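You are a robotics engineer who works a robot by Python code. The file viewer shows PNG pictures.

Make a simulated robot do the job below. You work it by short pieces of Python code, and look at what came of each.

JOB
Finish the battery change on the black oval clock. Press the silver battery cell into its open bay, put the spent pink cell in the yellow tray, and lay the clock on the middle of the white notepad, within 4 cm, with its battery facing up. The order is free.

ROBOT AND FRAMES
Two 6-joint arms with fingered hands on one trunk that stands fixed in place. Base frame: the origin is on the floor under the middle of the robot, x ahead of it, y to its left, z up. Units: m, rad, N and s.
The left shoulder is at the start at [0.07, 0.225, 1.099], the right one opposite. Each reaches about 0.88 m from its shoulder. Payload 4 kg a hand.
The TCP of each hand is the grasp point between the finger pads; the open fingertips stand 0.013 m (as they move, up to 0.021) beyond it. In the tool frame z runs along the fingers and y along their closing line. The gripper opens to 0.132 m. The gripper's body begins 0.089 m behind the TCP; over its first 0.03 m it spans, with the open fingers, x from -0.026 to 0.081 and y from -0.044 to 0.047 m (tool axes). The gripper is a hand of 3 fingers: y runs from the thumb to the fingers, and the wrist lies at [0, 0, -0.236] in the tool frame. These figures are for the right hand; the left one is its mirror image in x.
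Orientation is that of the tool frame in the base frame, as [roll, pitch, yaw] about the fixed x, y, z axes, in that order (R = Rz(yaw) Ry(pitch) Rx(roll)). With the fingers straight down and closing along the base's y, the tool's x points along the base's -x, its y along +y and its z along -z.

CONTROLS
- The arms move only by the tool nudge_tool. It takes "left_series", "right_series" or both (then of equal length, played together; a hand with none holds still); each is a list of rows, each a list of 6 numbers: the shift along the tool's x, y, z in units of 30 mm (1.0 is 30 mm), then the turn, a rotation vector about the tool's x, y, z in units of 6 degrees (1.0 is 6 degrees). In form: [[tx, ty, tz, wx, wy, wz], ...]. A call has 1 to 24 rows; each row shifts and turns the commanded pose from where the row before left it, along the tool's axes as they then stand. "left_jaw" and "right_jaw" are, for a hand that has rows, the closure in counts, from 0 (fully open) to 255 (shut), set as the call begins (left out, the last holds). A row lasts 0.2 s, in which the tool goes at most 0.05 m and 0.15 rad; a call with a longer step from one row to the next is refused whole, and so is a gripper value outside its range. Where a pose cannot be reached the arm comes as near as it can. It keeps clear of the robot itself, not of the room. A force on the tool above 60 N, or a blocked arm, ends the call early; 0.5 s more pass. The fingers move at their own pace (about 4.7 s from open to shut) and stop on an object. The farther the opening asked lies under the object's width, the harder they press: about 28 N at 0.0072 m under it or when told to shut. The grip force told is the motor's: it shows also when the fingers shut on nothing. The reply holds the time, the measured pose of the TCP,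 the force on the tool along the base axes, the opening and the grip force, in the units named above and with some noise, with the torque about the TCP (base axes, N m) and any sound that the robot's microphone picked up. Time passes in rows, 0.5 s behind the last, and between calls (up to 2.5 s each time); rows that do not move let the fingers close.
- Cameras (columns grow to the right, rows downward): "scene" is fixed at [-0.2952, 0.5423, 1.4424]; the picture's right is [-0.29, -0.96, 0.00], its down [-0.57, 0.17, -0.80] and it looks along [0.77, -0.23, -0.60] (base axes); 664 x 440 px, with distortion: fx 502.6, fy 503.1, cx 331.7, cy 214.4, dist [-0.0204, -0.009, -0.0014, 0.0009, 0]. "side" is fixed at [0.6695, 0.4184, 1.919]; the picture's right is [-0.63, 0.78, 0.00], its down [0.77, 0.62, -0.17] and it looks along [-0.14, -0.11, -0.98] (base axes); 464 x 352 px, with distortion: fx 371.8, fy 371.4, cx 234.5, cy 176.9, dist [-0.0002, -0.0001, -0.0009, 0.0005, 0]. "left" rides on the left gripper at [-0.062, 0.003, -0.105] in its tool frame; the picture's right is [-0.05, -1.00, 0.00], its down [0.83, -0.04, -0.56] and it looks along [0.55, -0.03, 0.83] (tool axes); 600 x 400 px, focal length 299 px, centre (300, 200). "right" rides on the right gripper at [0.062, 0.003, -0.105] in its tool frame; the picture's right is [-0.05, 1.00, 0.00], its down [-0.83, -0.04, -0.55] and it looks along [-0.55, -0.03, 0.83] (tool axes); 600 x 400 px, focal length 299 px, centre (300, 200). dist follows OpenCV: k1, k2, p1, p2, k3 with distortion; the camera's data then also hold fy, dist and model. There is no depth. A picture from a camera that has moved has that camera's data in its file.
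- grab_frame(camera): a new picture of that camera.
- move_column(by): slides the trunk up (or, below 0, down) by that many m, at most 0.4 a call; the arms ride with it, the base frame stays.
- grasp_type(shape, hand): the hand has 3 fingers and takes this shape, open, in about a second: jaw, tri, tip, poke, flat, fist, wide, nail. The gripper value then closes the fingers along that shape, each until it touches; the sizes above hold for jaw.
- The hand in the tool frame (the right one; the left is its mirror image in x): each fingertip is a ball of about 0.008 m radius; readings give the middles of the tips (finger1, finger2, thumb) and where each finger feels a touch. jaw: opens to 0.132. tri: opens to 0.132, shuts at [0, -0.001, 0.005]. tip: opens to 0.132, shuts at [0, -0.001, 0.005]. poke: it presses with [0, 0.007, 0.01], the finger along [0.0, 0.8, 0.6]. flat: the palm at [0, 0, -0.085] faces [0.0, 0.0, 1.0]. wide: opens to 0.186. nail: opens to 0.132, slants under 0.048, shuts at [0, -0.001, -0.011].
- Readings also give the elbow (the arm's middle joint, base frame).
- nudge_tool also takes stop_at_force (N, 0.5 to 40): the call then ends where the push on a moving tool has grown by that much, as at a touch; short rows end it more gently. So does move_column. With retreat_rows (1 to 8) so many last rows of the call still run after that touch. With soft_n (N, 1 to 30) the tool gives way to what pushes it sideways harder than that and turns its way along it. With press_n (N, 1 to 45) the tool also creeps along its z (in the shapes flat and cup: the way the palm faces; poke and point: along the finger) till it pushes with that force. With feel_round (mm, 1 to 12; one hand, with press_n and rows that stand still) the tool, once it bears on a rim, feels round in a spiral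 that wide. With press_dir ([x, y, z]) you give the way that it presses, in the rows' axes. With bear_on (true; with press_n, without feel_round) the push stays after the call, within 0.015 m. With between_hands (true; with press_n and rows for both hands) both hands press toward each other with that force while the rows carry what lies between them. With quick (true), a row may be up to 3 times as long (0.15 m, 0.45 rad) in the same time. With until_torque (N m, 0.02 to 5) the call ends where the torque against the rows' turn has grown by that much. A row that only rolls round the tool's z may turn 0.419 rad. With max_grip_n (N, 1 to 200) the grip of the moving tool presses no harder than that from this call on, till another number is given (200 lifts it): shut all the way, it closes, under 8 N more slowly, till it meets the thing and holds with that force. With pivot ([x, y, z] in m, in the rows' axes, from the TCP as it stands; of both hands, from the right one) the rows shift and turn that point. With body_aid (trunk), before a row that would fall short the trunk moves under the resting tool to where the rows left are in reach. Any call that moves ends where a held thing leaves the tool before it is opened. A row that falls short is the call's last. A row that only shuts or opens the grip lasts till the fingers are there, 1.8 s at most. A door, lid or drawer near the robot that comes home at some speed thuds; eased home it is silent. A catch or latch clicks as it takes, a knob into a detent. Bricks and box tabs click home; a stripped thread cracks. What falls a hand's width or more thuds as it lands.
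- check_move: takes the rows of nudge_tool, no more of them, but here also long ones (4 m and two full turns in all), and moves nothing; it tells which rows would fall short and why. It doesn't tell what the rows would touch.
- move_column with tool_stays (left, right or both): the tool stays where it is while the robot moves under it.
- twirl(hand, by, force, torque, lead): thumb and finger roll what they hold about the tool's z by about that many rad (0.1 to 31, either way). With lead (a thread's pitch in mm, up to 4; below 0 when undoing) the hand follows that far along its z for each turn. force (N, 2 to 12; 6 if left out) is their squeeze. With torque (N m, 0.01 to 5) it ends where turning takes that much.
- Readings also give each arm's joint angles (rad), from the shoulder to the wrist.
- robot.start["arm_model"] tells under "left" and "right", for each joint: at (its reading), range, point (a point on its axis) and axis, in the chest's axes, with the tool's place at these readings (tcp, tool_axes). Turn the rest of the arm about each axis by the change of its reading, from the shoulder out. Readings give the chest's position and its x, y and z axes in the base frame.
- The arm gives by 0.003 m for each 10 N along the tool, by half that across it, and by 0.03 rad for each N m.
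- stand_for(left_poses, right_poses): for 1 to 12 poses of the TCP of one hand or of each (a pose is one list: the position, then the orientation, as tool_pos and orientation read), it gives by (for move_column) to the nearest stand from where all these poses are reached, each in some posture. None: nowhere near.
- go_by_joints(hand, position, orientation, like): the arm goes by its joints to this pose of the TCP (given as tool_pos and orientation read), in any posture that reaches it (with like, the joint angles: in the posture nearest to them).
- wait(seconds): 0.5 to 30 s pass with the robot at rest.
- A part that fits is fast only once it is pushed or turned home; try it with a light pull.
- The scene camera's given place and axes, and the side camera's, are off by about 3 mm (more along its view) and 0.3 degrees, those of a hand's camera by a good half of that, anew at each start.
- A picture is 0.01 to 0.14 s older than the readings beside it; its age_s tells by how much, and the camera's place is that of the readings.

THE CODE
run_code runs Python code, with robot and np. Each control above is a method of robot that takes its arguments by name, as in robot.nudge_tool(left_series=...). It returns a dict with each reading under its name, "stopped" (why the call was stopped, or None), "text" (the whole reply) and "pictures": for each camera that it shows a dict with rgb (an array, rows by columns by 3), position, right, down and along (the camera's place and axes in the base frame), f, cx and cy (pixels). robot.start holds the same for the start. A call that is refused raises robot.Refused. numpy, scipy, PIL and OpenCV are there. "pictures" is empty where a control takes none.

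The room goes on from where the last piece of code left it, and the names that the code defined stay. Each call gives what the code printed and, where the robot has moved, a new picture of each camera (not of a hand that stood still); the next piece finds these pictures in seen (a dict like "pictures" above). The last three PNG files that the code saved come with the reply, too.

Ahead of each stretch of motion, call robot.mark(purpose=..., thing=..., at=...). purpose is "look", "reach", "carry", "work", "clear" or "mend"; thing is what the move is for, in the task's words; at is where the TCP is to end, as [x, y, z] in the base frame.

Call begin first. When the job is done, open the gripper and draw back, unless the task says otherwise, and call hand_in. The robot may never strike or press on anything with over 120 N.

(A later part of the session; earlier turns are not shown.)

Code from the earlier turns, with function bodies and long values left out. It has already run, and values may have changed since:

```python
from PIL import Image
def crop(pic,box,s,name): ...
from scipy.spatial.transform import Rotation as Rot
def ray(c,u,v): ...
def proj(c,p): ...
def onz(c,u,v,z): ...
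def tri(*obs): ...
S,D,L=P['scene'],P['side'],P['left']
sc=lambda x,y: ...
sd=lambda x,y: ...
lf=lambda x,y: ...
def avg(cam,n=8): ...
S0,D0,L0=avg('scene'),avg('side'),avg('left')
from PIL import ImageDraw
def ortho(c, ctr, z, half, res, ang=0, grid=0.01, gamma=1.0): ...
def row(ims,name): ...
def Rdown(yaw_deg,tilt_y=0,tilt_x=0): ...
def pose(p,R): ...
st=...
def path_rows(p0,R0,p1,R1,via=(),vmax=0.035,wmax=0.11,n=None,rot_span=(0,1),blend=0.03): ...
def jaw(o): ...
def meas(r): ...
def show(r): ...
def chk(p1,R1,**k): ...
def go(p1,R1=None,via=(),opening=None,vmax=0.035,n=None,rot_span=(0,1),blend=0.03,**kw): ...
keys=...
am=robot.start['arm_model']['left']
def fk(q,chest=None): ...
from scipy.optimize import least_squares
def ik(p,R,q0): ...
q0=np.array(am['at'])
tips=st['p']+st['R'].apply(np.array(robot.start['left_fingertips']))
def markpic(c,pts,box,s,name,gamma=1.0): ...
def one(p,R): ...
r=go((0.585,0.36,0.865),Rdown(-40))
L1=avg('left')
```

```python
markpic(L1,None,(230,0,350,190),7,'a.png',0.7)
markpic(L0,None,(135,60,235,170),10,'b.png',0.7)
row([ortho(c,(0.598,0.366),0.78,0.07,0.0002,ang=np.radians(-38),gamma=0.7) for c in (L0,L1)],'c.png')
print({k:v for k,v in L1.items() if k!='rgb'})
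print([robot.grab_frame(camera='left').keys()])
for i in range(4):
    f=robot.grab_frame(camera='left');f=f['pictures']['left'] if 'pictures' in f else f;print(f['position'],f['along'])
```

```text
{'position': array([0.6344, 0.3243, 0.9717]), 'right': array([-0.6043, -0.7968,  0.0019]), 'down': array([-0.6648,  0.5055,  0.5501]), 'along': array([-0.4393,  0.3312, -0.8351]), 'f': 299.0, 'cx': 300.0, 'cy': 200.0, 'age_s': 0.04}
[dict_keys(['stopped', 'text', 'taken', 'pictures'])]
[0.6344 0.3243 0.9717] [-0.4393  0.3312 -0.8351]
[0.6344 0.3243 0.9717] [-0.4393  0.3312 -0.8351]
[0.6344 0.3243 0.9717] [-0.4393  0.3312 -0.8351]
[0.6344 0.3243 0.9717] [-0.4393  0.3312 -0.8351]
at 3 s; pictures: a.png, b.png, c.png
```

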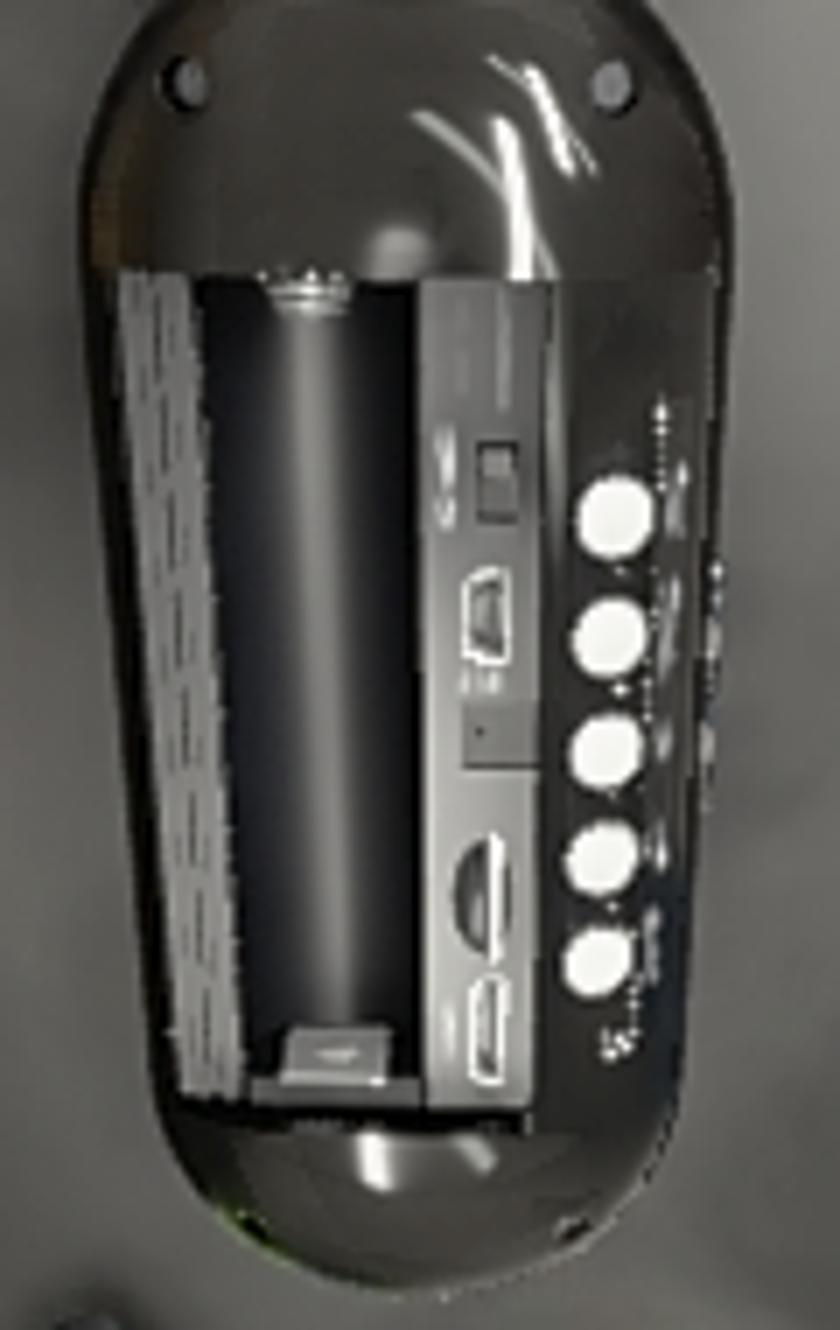

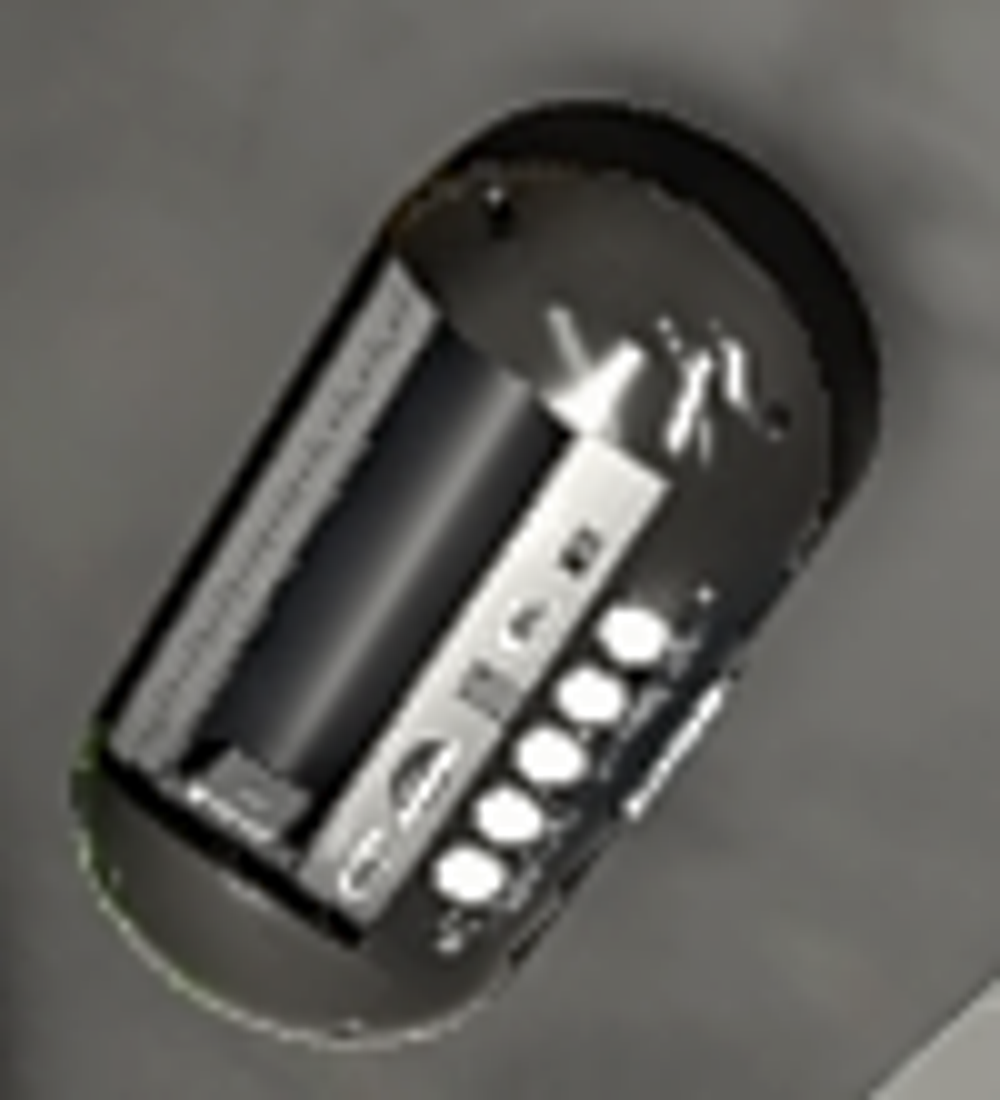

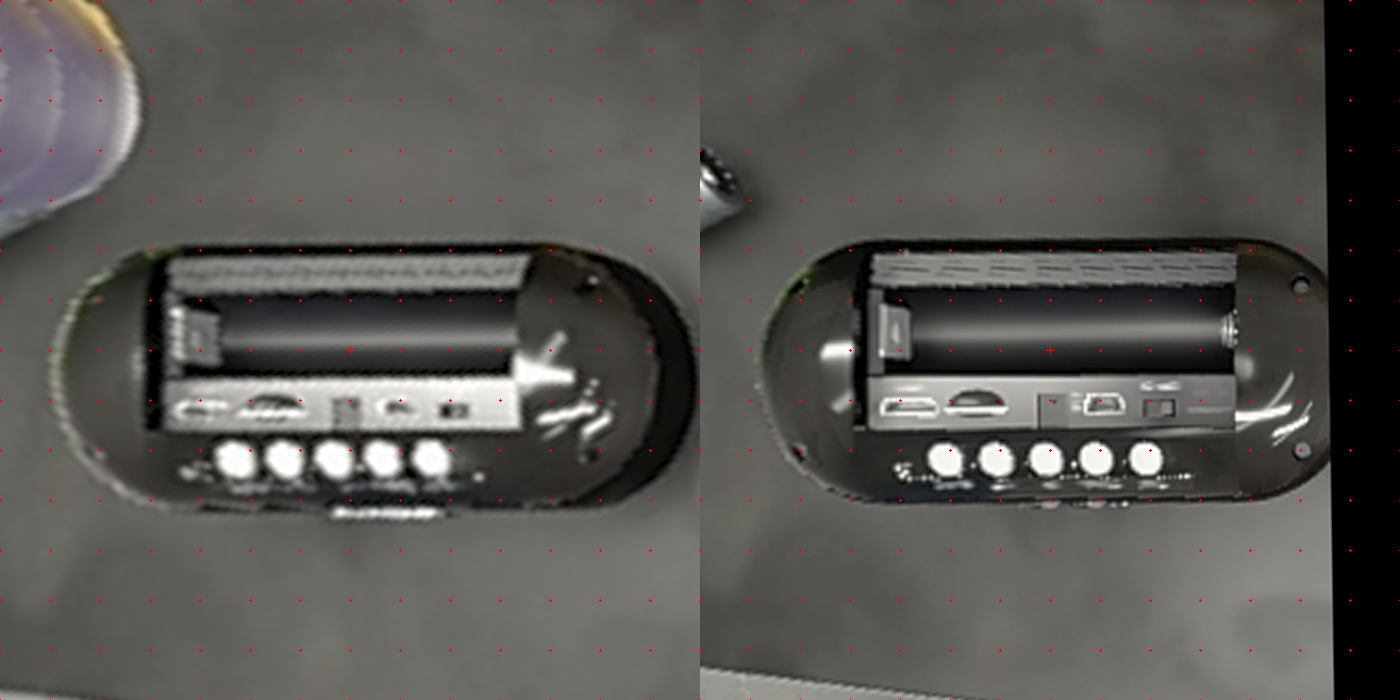

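```python
def one(p,R,dz=0,via=()):
    rows=path_rows(st['p'],st['R'],np.array(p)-[0,0,dz],R,via=[np.array(v)-[0,0,dz] for v in via],n=24)
    return robot.check_move(left_series=rows)['text'].split('left fingertips')[0].strip()[:170]
pk=np.array([0.247,0.623,0.768]);e=np.array([np.cos(np.radians(-42)),np.sin(np.radians(-42)),0])
off=np.array([0.016,0.001,-0.013])
for dz in (0.2,):
  for s,h,ty in ((0,0,0),(0,0.02,0),(0,0.04,0),(0,0.06,0),(0.02,0.04,0),(0.04,0.06,0),(0.06,0.08,0),(0.1,0.1,0),(0,0.04,10)):
    p=pk+s*e+[0,0,h]
    q,er=ik(p-[0,0,dz]-off,Rdown(-42,ty),np.array([2.2,0.9,0,1.3,-1,-1,0.8]))
    print(dz,s,h,ty,q.round(2),round(er,3),one(p,Rdown(-42,ty),dz,via=[st['p']]))
```

```text
0.2 0 0 0 [ 2.11  1.57  0.    1.4  -1.29 -0.59  0.51] 0.012 every row is in reach
0.2 0 0.02 0 [ 2.16  1.57  0.    1.38 -1.28 -0.7   0.49] 0.025 left hand would fall short: row 21, 22, 23, 24 (row 21: the arm can't take that pose from this posture; short by 0.013 m and 0.0 rad; the last pose is in reach with the t
0.2 0 0.04 0 [ 2.22  1.57  0.    1.35 -1.27 -0.8   0.47] 0.037 left hand would fall short: row 20, 21, 22, 23, 24 (row 20: the arm can't take that pose from this posture; short by 0.016 m and 0.0 rad; the last pose is in reach with t
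0.2 0 0.06 0 [ 2.28  1.57  0.    1.33 -1.27 -0.91  0.46] 0.048 left hand would fall short: row 19, 20, 21, 22, 23, 24 (row 19: the arm can't take that pose from this posture; short by 0.008 m and 0.0 rad; the last pose is in reach wi
0.2 0.02 0.04 0 [ 2.26  1.57  0.    1.42 -1.37 -0.81  0.58] 0.034 left hand would fall short: row 21, 22, 23, 24 (row 21: the arm can't take that pose from this posture; short by 0.024 m and 0.0 rad; the last pose is in reach with the t
0.2 0.04 0.06 0 [ 2.35  1.57  0.    1.47 -1.44 -0.92  0.67] 0.039 left hand would fall short: row 21, 22, 23, 24 (row 21: the arm can't take that pose from this posture; short by 0.026 m and 0.0 rad; the last pose is in reach with the t
0.2 0.06 0.08 0 [ 2.44  1.57  0.    1.52 -1.5  -1.02  0.76] 0.043 left hand would fall short: row 21, 22, 23, 24 (row 21: the arm can't take that pose from this posture; short by 0.025 m and 0.0 rad; the last pose is in reach with the t
0.2 0.1 0.1 0 [ 2.54  1.57  0.    1.63 -1.6  -1.1   0.9 ] 0.037 left hand would fall short: row 21, 22, 23, 24 (row 21: the arm can't take that pose from this posture; short by 0.006 m and 0.0 rad; the last pose is in reach with the t
0.2 0 0.04 10 [ 2.27  1.57  0.    1.5  -1.65 -0.92  0.84] 0.025 left hand would fall short: row 22, 23, 24 (row 22: the arm can't take that pose from this posture; short by 0.027 m and 0.0 rad; the last pose is in reach with the trunk
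at 3 s; pictures: scene, side
```

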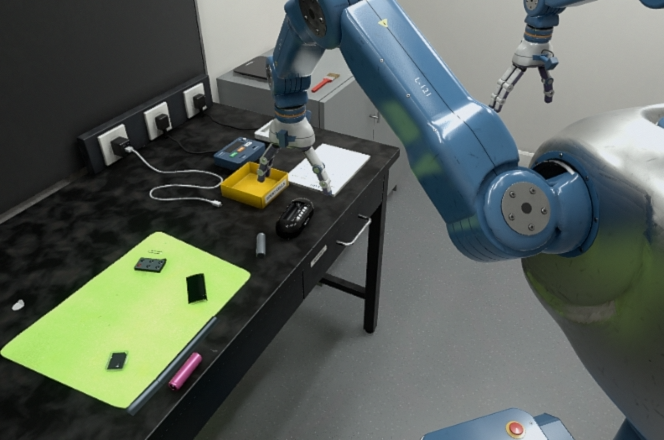

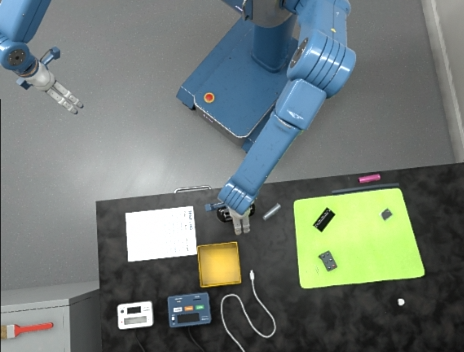

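```python
r=robot.move_column(by=0.205,tool_stays='left');st['last']=r;show(r)
print(fk(np.array(r['left_joint angles']))[0])
for s,h,ty,tx in ((0,0,0,0),(0,0.01,0,0),(0,0.04,0,8),(0,0.04,0,12),(0,0.04,0,16),(0,0.06,0,20)):
    p=pk+s*e+[0,0,h]
    q,er=ik(p-off,Rdown(-42,ty,tx),np.array([2.2,0.9,0,1.3,-1,-1,0.8]))
    q2,er2=ik(p,Rdown(-42,ty,tx),np.array([2.2,0.9,0,1.3,-1,-1,0.8]))
    print(s,h,ty,tx,q.round(2),round(er,3),q2.round(2),round(er2,3),one(p,Rdown(-42,ty,tx)))
```

```text
t 6.5 stopped None pos [0.5841 0.3606 0.8647] err mm [-0.9  0.6 -0.3] rot err deg [-0.08 -0.15 -0.08]
   left_orientation: [3.141, 0.003, 2.442]
   left_force: [-0.3, -0.4, -0.4]
   left_wrist_torque: [0.02, 0.05, 0.03]
   left_opening: 0.1319
   left_grasp_force: 0.0
   left_fingertips: [[-0.012, 0.0748, 0.005], [0.0122, 0.0747, 0.0048], [0.0007, -0.0753, 0.0045]]
   left_joint angles: [1.869, 0.318, 0.0, 1.3, -0.162, -0.541, 0.703]
   left_elbow: [0.3751, 0.328, 1.3632]
   trunk travel left (down, up): [-0.837, 0.003]
   chest position: [0.0243, -0.0, 1.3044]
[0.5707 0.3608 0.877 ]
0 0 0 0 [ 2.09  1.57  0.    1.41 -1.29 -0.57  0.52] 0.01 [ 1.86  1.37  0.    1.4  -0.91 -0.36  0.35] 0.0 every row is in reach
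0 0.01 0 0 [ 2.11  1.57  0.    1.4  -1.28 -0.61  0.51] 0.017 [ 2.11  1.57  0.    1.42 -1.33 -0.56  0.56] 0.001 every row is in reach
0 0.04 0 8 [ 2.22  1.57  0.    1.31 -1.16 -0.88  0.36] 0.018 [ 2.22  1.57  0.    1.34 -1.19 -0.82  0.4 ] 0.004 left hand would fall short: row 22, 24 (row 22: the arm can't take that pose from this posture; short by 0.019 m and 0.0 rad; no clear posture reaches the last pose from 
0 0.04 0 12 [ 2.23  1.57  0.    1.29 -1.12 -0.93  0.32] 0.008 [ 1.97  1.37  0.    1.28 -0.77 -0.74  0.19] 0.0 every row is in reach
0 0.04 0 16 [ 2.1   1.47  0.    1.26 -0.92 -0.9   0.22] 0.0 [ 2.7   1.9   0.    1.18 -1.58 -1.3   0.36] 0.0 every row is in reach
0 0.06 0 20 [ 2.14  1.47  0.    1.22 -0.9  -1.03  0.2 ] 0.0 [ 1.84  1.25  0.    1.14 -0.47 -0.92  0.01] 0.0 every row is in reach
at 6 s; pictures: scene, right, side
```

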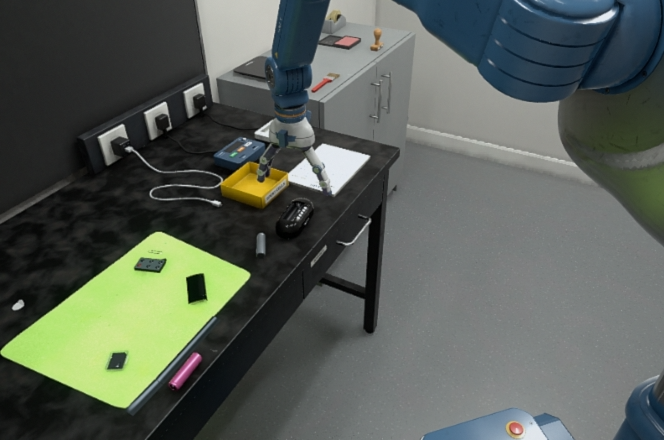

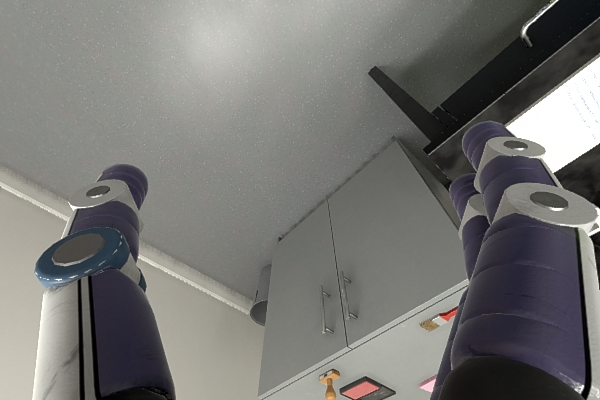

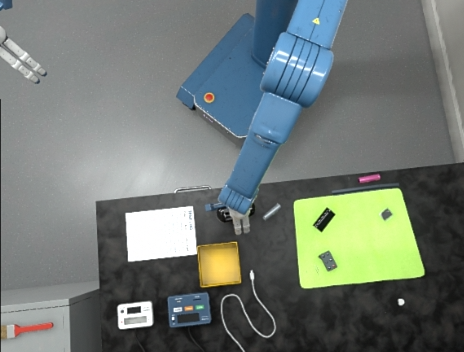

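```python
def sim(p1,R1,o=np.zeros(3),**k):
    rows=path_rows(st['p'],st['R'],p1,R1,**k);p=st['p'].copy();R=st['R'];q=np.array(st['last']['left_joint angles'])
    for w in rows:
        p=p+R.apply(np.array(w[:3])*0.03);R=R*Rot.from_rotvec(np.array(w[3:])*np.radians(6))
        q,er=ik(p-o,R,q);print(p.round(3),q.round(2),round(er,3))
    print(robot.check_move(left_series=rows)['text'])
sim(pk+[0,0,0.035],Rdown(-42,0,18),o=off*0.5,via=[(0.42,0.58,0.825)],blend=0.12,rot_span=(0,0.85))
```

```text
[0.579 0.368 0.864] [ 1.83  0.32  0.    1.24 -0.14 -0.59  0.68] 0.0
[0.565 0.386 0.86 ] [ 1.83  0.38  0.    1.25 -0.15 -0.59  0.63] 0.0
[0.544 0.414 0.855] [ 1.83  0.46  0.    1.26 -0.16 -0.61  0.56] 0.0
[0.524 0.442 0.85 ] [ 1.83  0.54  0.    1.25 -0.18 -0.63  0.49] 0.0
[0.503 0.469 0.845] [ 1.82  0.62  0.    1.23 -0.18 -0.66  0.42] 0.0
[0.482 0.497 0.84 ] [ 1.8   0.69  0.    1.19 -0.18 -0.7   0.34] 0.0
[0.46  0.523 0.835] [ 1.78  0.75  0.    1.15 -0.18 -0.75  0.26] 0.0
[0.435 0.546 0.83 ] [ 1.75  0.81  0.    1.11 -0.17 -0.79  0.19] 0.0
[0.408 0.568 0.825] [ 1.73  0.87  0.    1.08 -0.16 -0.83  0.12] 0.0
[0.378 0.585 0.82 ] [ 1.71  0.93  0.    1.06 -0.17 -0.85  0.06] 0.0
[0.346 0.598 0.816] [ 1.7   0.99  0.    1.06 -0.19 -0.87  0.01] 0.0
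[0.313 0.607 0.811] [ 1.7   1.06  0.    1.08 -0.22 -0.88 -0.03] 0.0
[0.279 0.615 0.807] [ 1.74  1.15  0.    1.12 -0.32 -0.85 -0.03] 0.0
[0.256 0.621 0.804] [ 1.76  1.21  0.    1.15 -0.39 -0.83 -0.03] 0.0
[0.247 0.623 0.803] [ 1.78  1.24  0.    1.16 -0.42 -0.83 -0.03] 0.0
every row is in reach
left fingertips at the last pose, as now bent (base frame): [[0.302, 0.667, 0.775], [0.284, 0.683, 0.774], [0.199, 0.57, 0.821]]
at 6 s; pictures: scene, side
```

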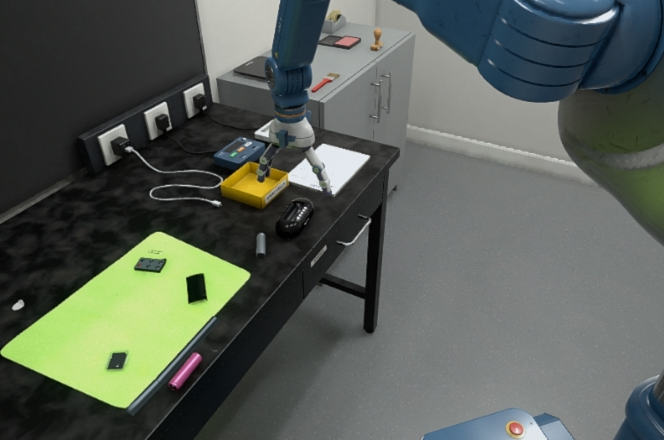

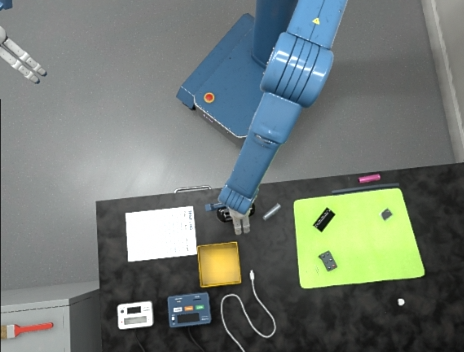

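```python
r=go(pk+[0,0,0.037],Rdown(-42,0,17),via=[(0.42,0.58,0.83)],blend=0.12,rot_span=(0,0.85),n=17,opening=0.028)
L2=avg('left');
markpic(L2,None,(180,20,420,300),4,'a.png',0.8)
row([ortho(c,(0.247,0.623),0.763,0.05,0.0002,ang=np.radians(-42),gamma=0.7) for c in (S0,D0,L2)],'b.png')
```

```text
t 10.9 stopped None pos [0.2471 0.6237 0.8037] err mm [ 0.1  0.7 -1.3] rot err deg [-0.45  0.17  0.08]
   left_orientation: [-2.837, 0.003, 2.41]
   left_force: [1.0, -0.2, 0.3]
   left_wrist_torque: [-0.02, 0.0, 0.0]
   left_opening: 0.0283
   left_grasp_force: 0.1
   left_fingertips: [[-0.012, 0.0217, 0.0052], [0.0119, 0.0212, 0.0057], [-0.0005, -0.0237, 0.0039]]
   left_joint angles: [1.841, 1.3, 0.0, 1.192, -0.511, -0.808, 0.002]
   left_elbow: [0.1589, 0.5379, 1.2959]
   left joints allow a turn about the tool's z of: [2.967, -2.967]
   trunk travel left (down, up): [-0.837, 0.003]
   chest position: [0.0242, -0.0, 1.3041]
at 11 s; pictures: scene, left, side, a.png, b.png
```

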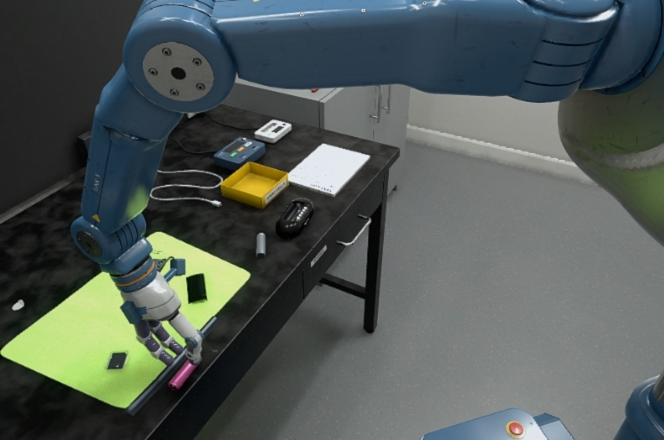

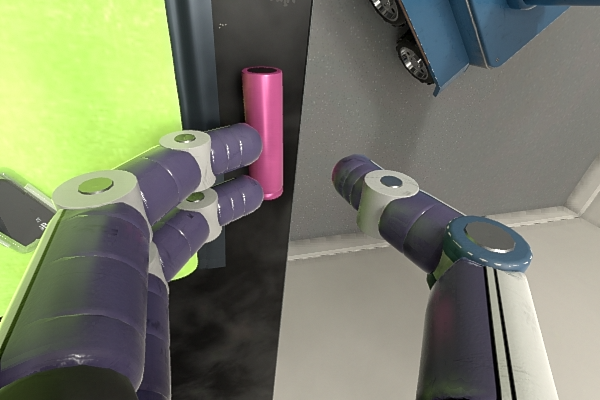

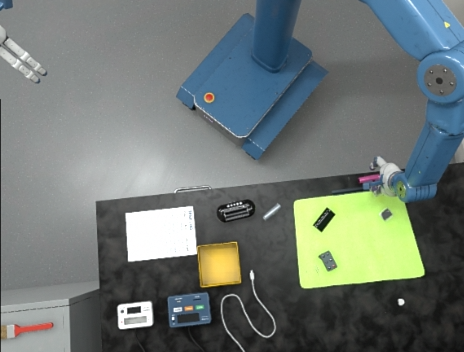

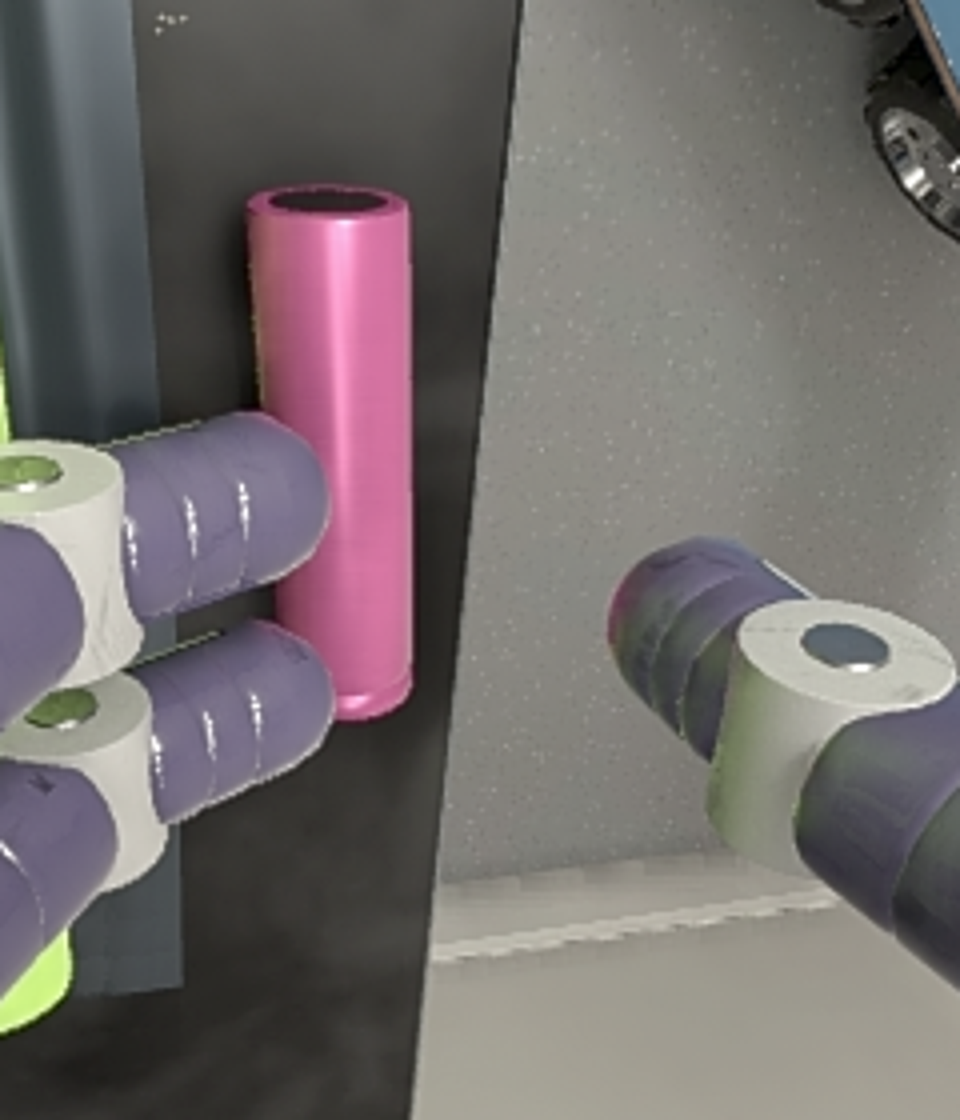

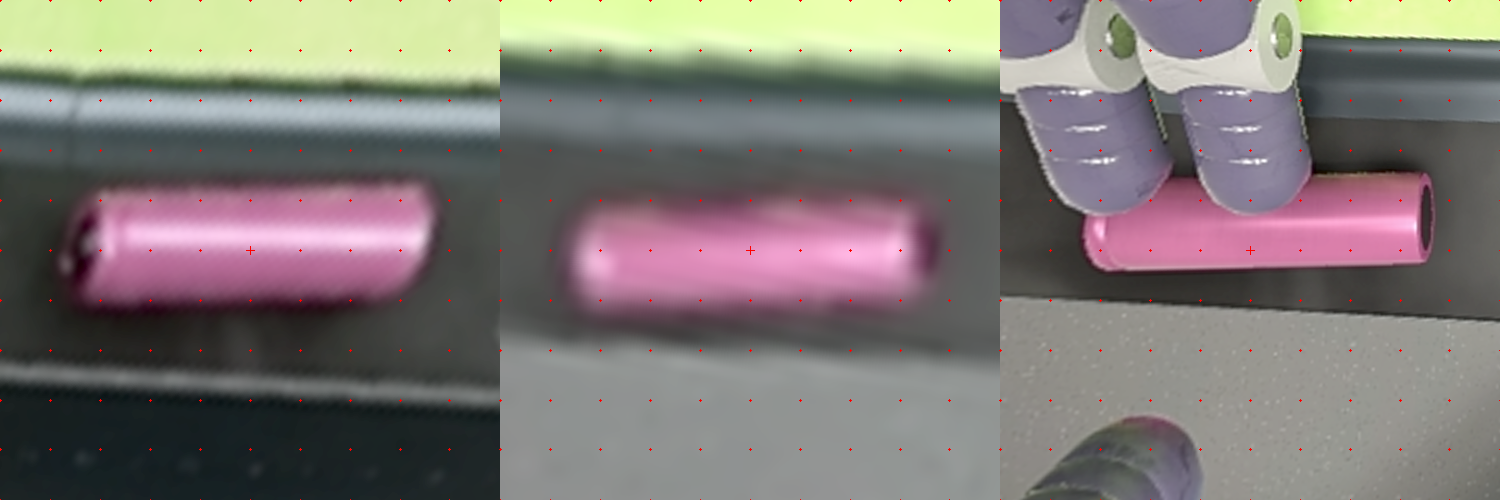

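```python
def sphere_outline(c,ctr,r,n=40):
    o=np.array(c['position']);d=ctr-o;Ln=np.linalg.norm(d);d=d/Ln
    a=np.cross(d,[0.3,0.5,0.8]);a/=np.linalg.norm(a);b=np.cross(d,a)
    rr=r*np.sqrt(1-(r/Ln)**2);cc=ctr-d*r*r/Ln
    t=np.linspace(0,2*np.pi,n,endpoint=False)
    return cc+rr*(np.outer(np.cos(t),a)+np.outer(np.sin(t),b))
p,R=meas(r);r2=r
print('cam in tool',R.inv().apply(L2['position']-p),R.inv().apply(np.array([L2['right'],L2['down'],L2['along']])))
p0,R0=meas(robot.start)
print('cam in tool',R0.inv().apply(L['position']-p0),R0.inv().apply(np.array([L['right'],L['down'],L['along']])))
print(L2['position'],r['pictures']['left']['position'],L2['along'],r['pictures']['left']['along'])
tips=p+R.apply(np.array(r['left_fingertips']))
markpic(L2,np.vstack([sphere_outline(L2,t,0.008) for t in tips]),(200,50,400,240),7,'a.png')
tips0=p0+R0.apply(np.array(robot.start['left_fingertips']))
markpic(L0,np.vstack([sphere_outline(L0,t,0.008) for t in tips0]),(60,100,170,230),7,'b.png')
markpic(L0,np.vstack([sphere_outline(L0,t,0.008) for t in tips0]),(430,140,540,230),7,'c.png')
```

```text
cam in tool [-0.0616  0.0022 -0.1031] [[-0.0501 -0.9987  0.0012]
 [ 0.8305 -0.0423 -0.5554]
 [ 0.5546 -0.0268  0.8317]]
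cam in tool [-0.0601  0.0023 -0.1043] [[-0.0509 -0.9988 -0.0013]
 [ 0.8323 -0.0417 -0.5527]
 [ 0.5519 -0.0293  0.8334]]
Traceback (most recent call last):
  File "code12", line 12, in <module>
    print(L2['position'],r['pictures']['left']['position'],L2['along'],r['pictures']['left']['along'])
                         ~~~~~~~~~~~~~^^^^^^^^
KeyError: 'left'
at 11 s; pictures: none, as the robot has not moved
```

```python
print(L2['position'],seen['left']['position'],L2['along'],seen['left']['along'])
tips=p+R.apply(np.array(r['left_fingertips']))
markpic(L2,np.vstack([sphere_outline(L2,t,0.008) for t in tips]),(200,50,400,240),7,'a.png')
tips0=p0+R0.apply(np.array(robot.start['left_fingertips']))
markpic(L0,np.vstack([sphere_outline(L0,t,0.008) for t in tips0]),(60,100,170,230),7,'b.png')
markpic(L0,np.vstack([sphere_outline(L0,t,0.008) for t in tips0]),(430,140,540,230),7,'c.png')
row([Image.open('b.png'),Image.open('c.png')],'b.png')
S2=avg('scene');D2=avg('side')
markpic(S2,np.vstack([sphere_outline(S2,t,0.008,16) for t in tips]),(130,310,230,410),10,'c.png',0.8)
```

```text
[0.3148 0.6073 0.9016] [0.3148 0.6073 0.9016] [-0.5947  0.1643 -0.787 ] [-0.5947  0.1643 -0.787 ]
at 11 s; pictures: a.png, b.png, c.png
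```

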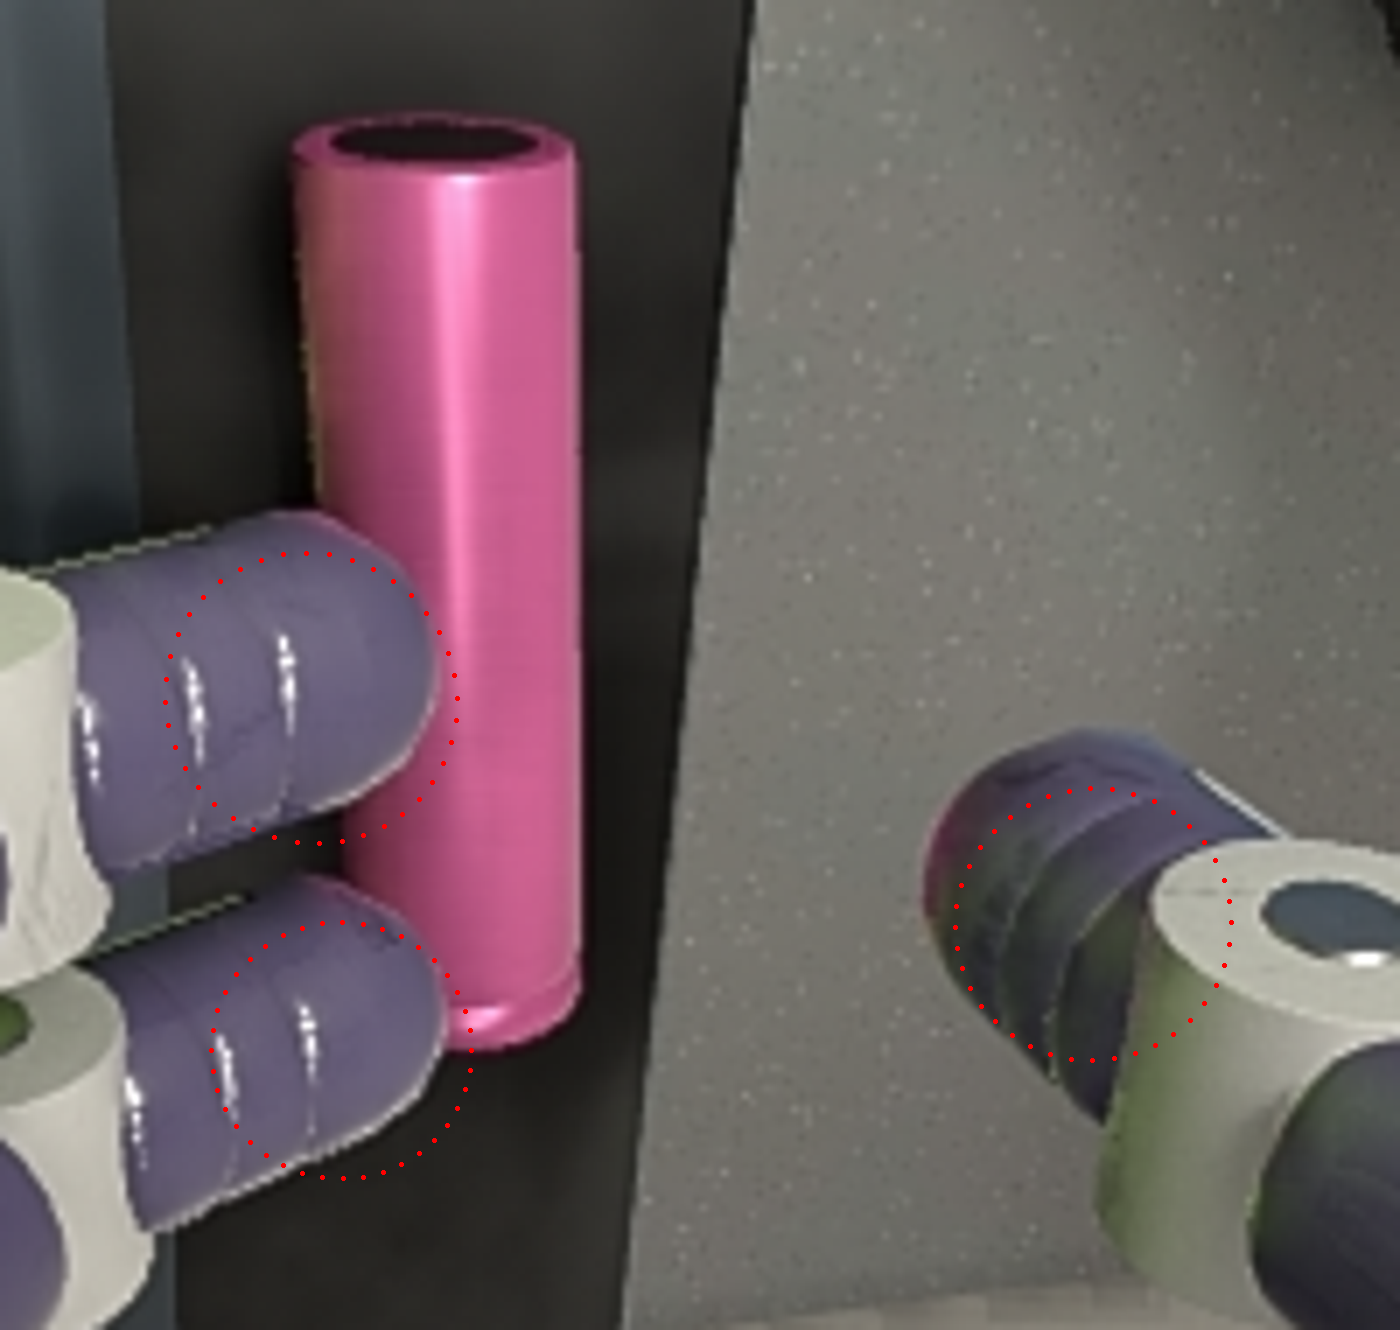

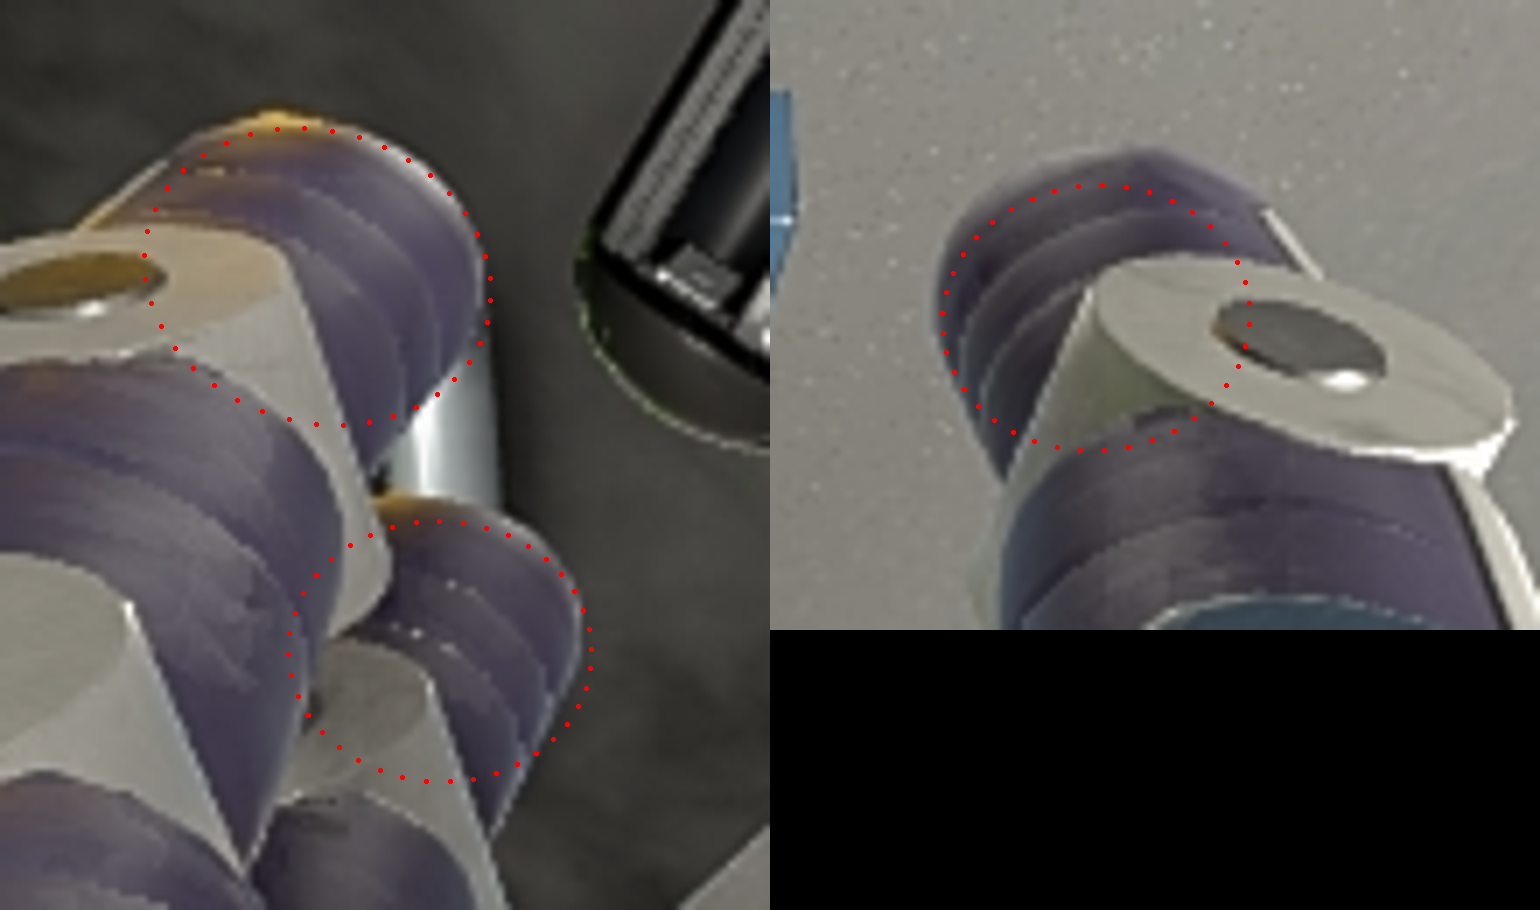

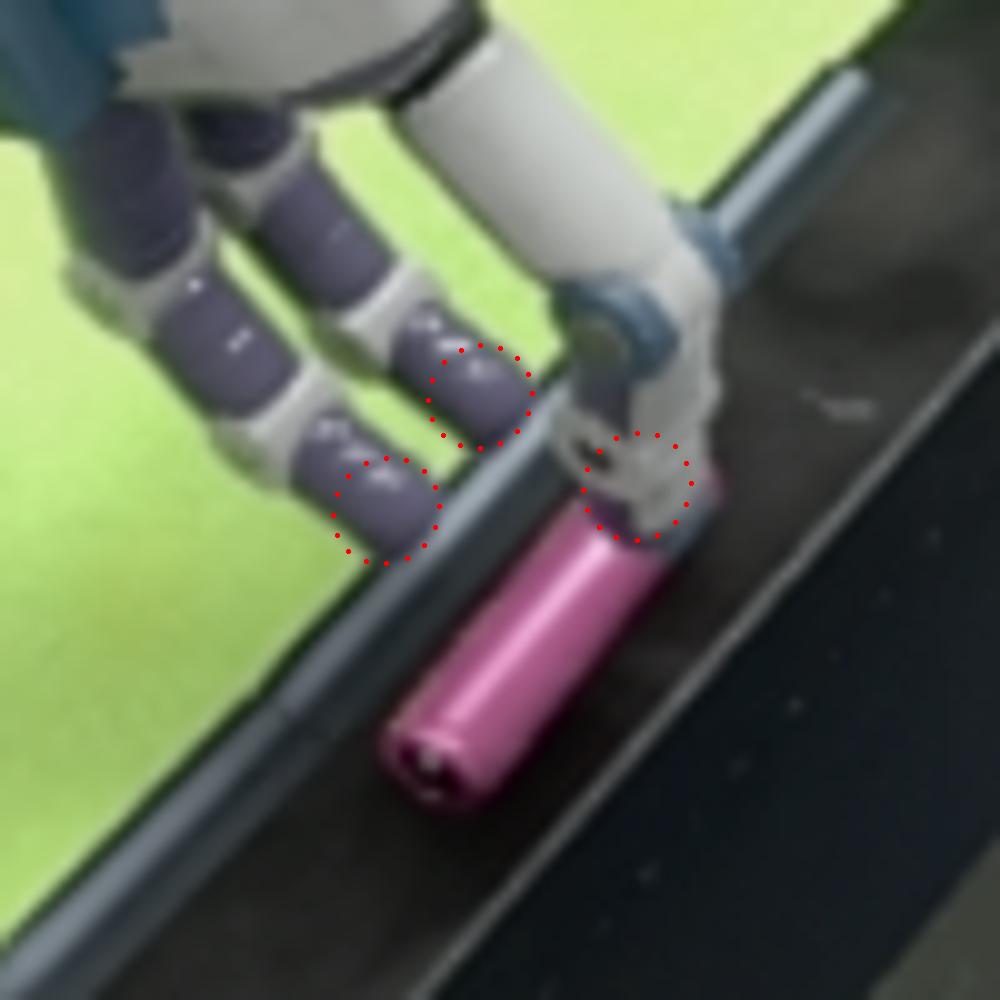

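```python
o2=meas(r)[0]-fk(np.array(r['left_joint angles']))[0];print(o2)
pg=np.array([0.2493,0.6256,0.7675]);Rg=Rdown(-40.2,0,4)
sim(pg,Rg,o=o2,n=8)
c=robot.check_move(left_series=path_rows(st['p'],st['R'],pg,Rg,n=8))
if 'every row' in c['text']:
    robot.mark(purpose='reach',thing='spent pink cell',at=list(map(float,pg)))
    r=go(pg,Rg,n=8,stop_at_force=4)
    L3=avg('left');S3=avg('scene')
    markpic(L3,None,(180,20,420,300),4,'a.png',0.8)
    markpic(S3,None,(130,310,230,410),10,'b.png',0.8)
```

```text
[ 0.0121  0.0008 -0.0054]
[0.247 0.623 0.803] [ 1.85  1.3   0.    1.21 -0.55 -0.8   0.04] 0.0
[0.247 0.623 0.799] [ 1.86  1.32  0.    1.23 -0.59 -0.76  0.07] 0.0
[0.248 0.624 0.793] [ 1.88  1.34  0.    1.26 -0.63 -0.7   0.11] 0.0
[0.248 0.624 0.786] [ 1.89  1.35  0.    1.28 -0.68 -0.65  0.14] 0.0
[0.249 0.625 0.78 ] [ 1.89  1.37  0.    1.31 -0.72 -0.59  0.18] 0.0
[0.249 0.625 0.774] [ 1.88  1.37  0.    1.33 -0.75 -0.53  0.21] 0.0
[0.249 0.625 0.769] [ 1.87  1.37  0.    1.35 -0.77 -0.48  0.23] 0.0
[0.249 0.626 0.768] [ 1.86  1.37  0.    1.35 -0.77 -0.46  0.24] 0.0
every row is in reach
left fingertips at the last pose, as now bent (base frame): [[0.273, 0.635, 0.76], [0.255, 0.65, 0.76], [0.235, 0.608, 0.764]]
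t 13.8 stopped None pos [0.2498 0.6277 0.7655] err mm [ 0.5  2.1 -2. ] rot err deg [-0.77  0.05 -0.23]
   left_orientation: [-3.061, 0.008, 2.436]
   left_force: [-0.8, 0.0, -0.1]
   left_wrist_torque: [0.0, -0.02, -0.01]
   left_opening: 0.0286
   left_grasp_force: 0.1
   left_fingertips: [[-0.012, 0.0217, 0.0052], [0.0119, 0.0212, 0.0057], [-0.0005, -0.0237, 0.0039]]
   left_joint angles: [1.836, 1.365, 0.0, 1.335, -0.667, -0.45, 0.141]
   left_elbow: [0.1422, 0.543, 1.2937]
   left joints allow a turn about the tool's z of: [2.967, -2.967]
   trunk travel left (down, up): [-0.837, 0.003]
   chest position: [0.0243, -0.0001, 1.3041]
at 14 s; pictures: scene, left, side, a.png, b.png
```

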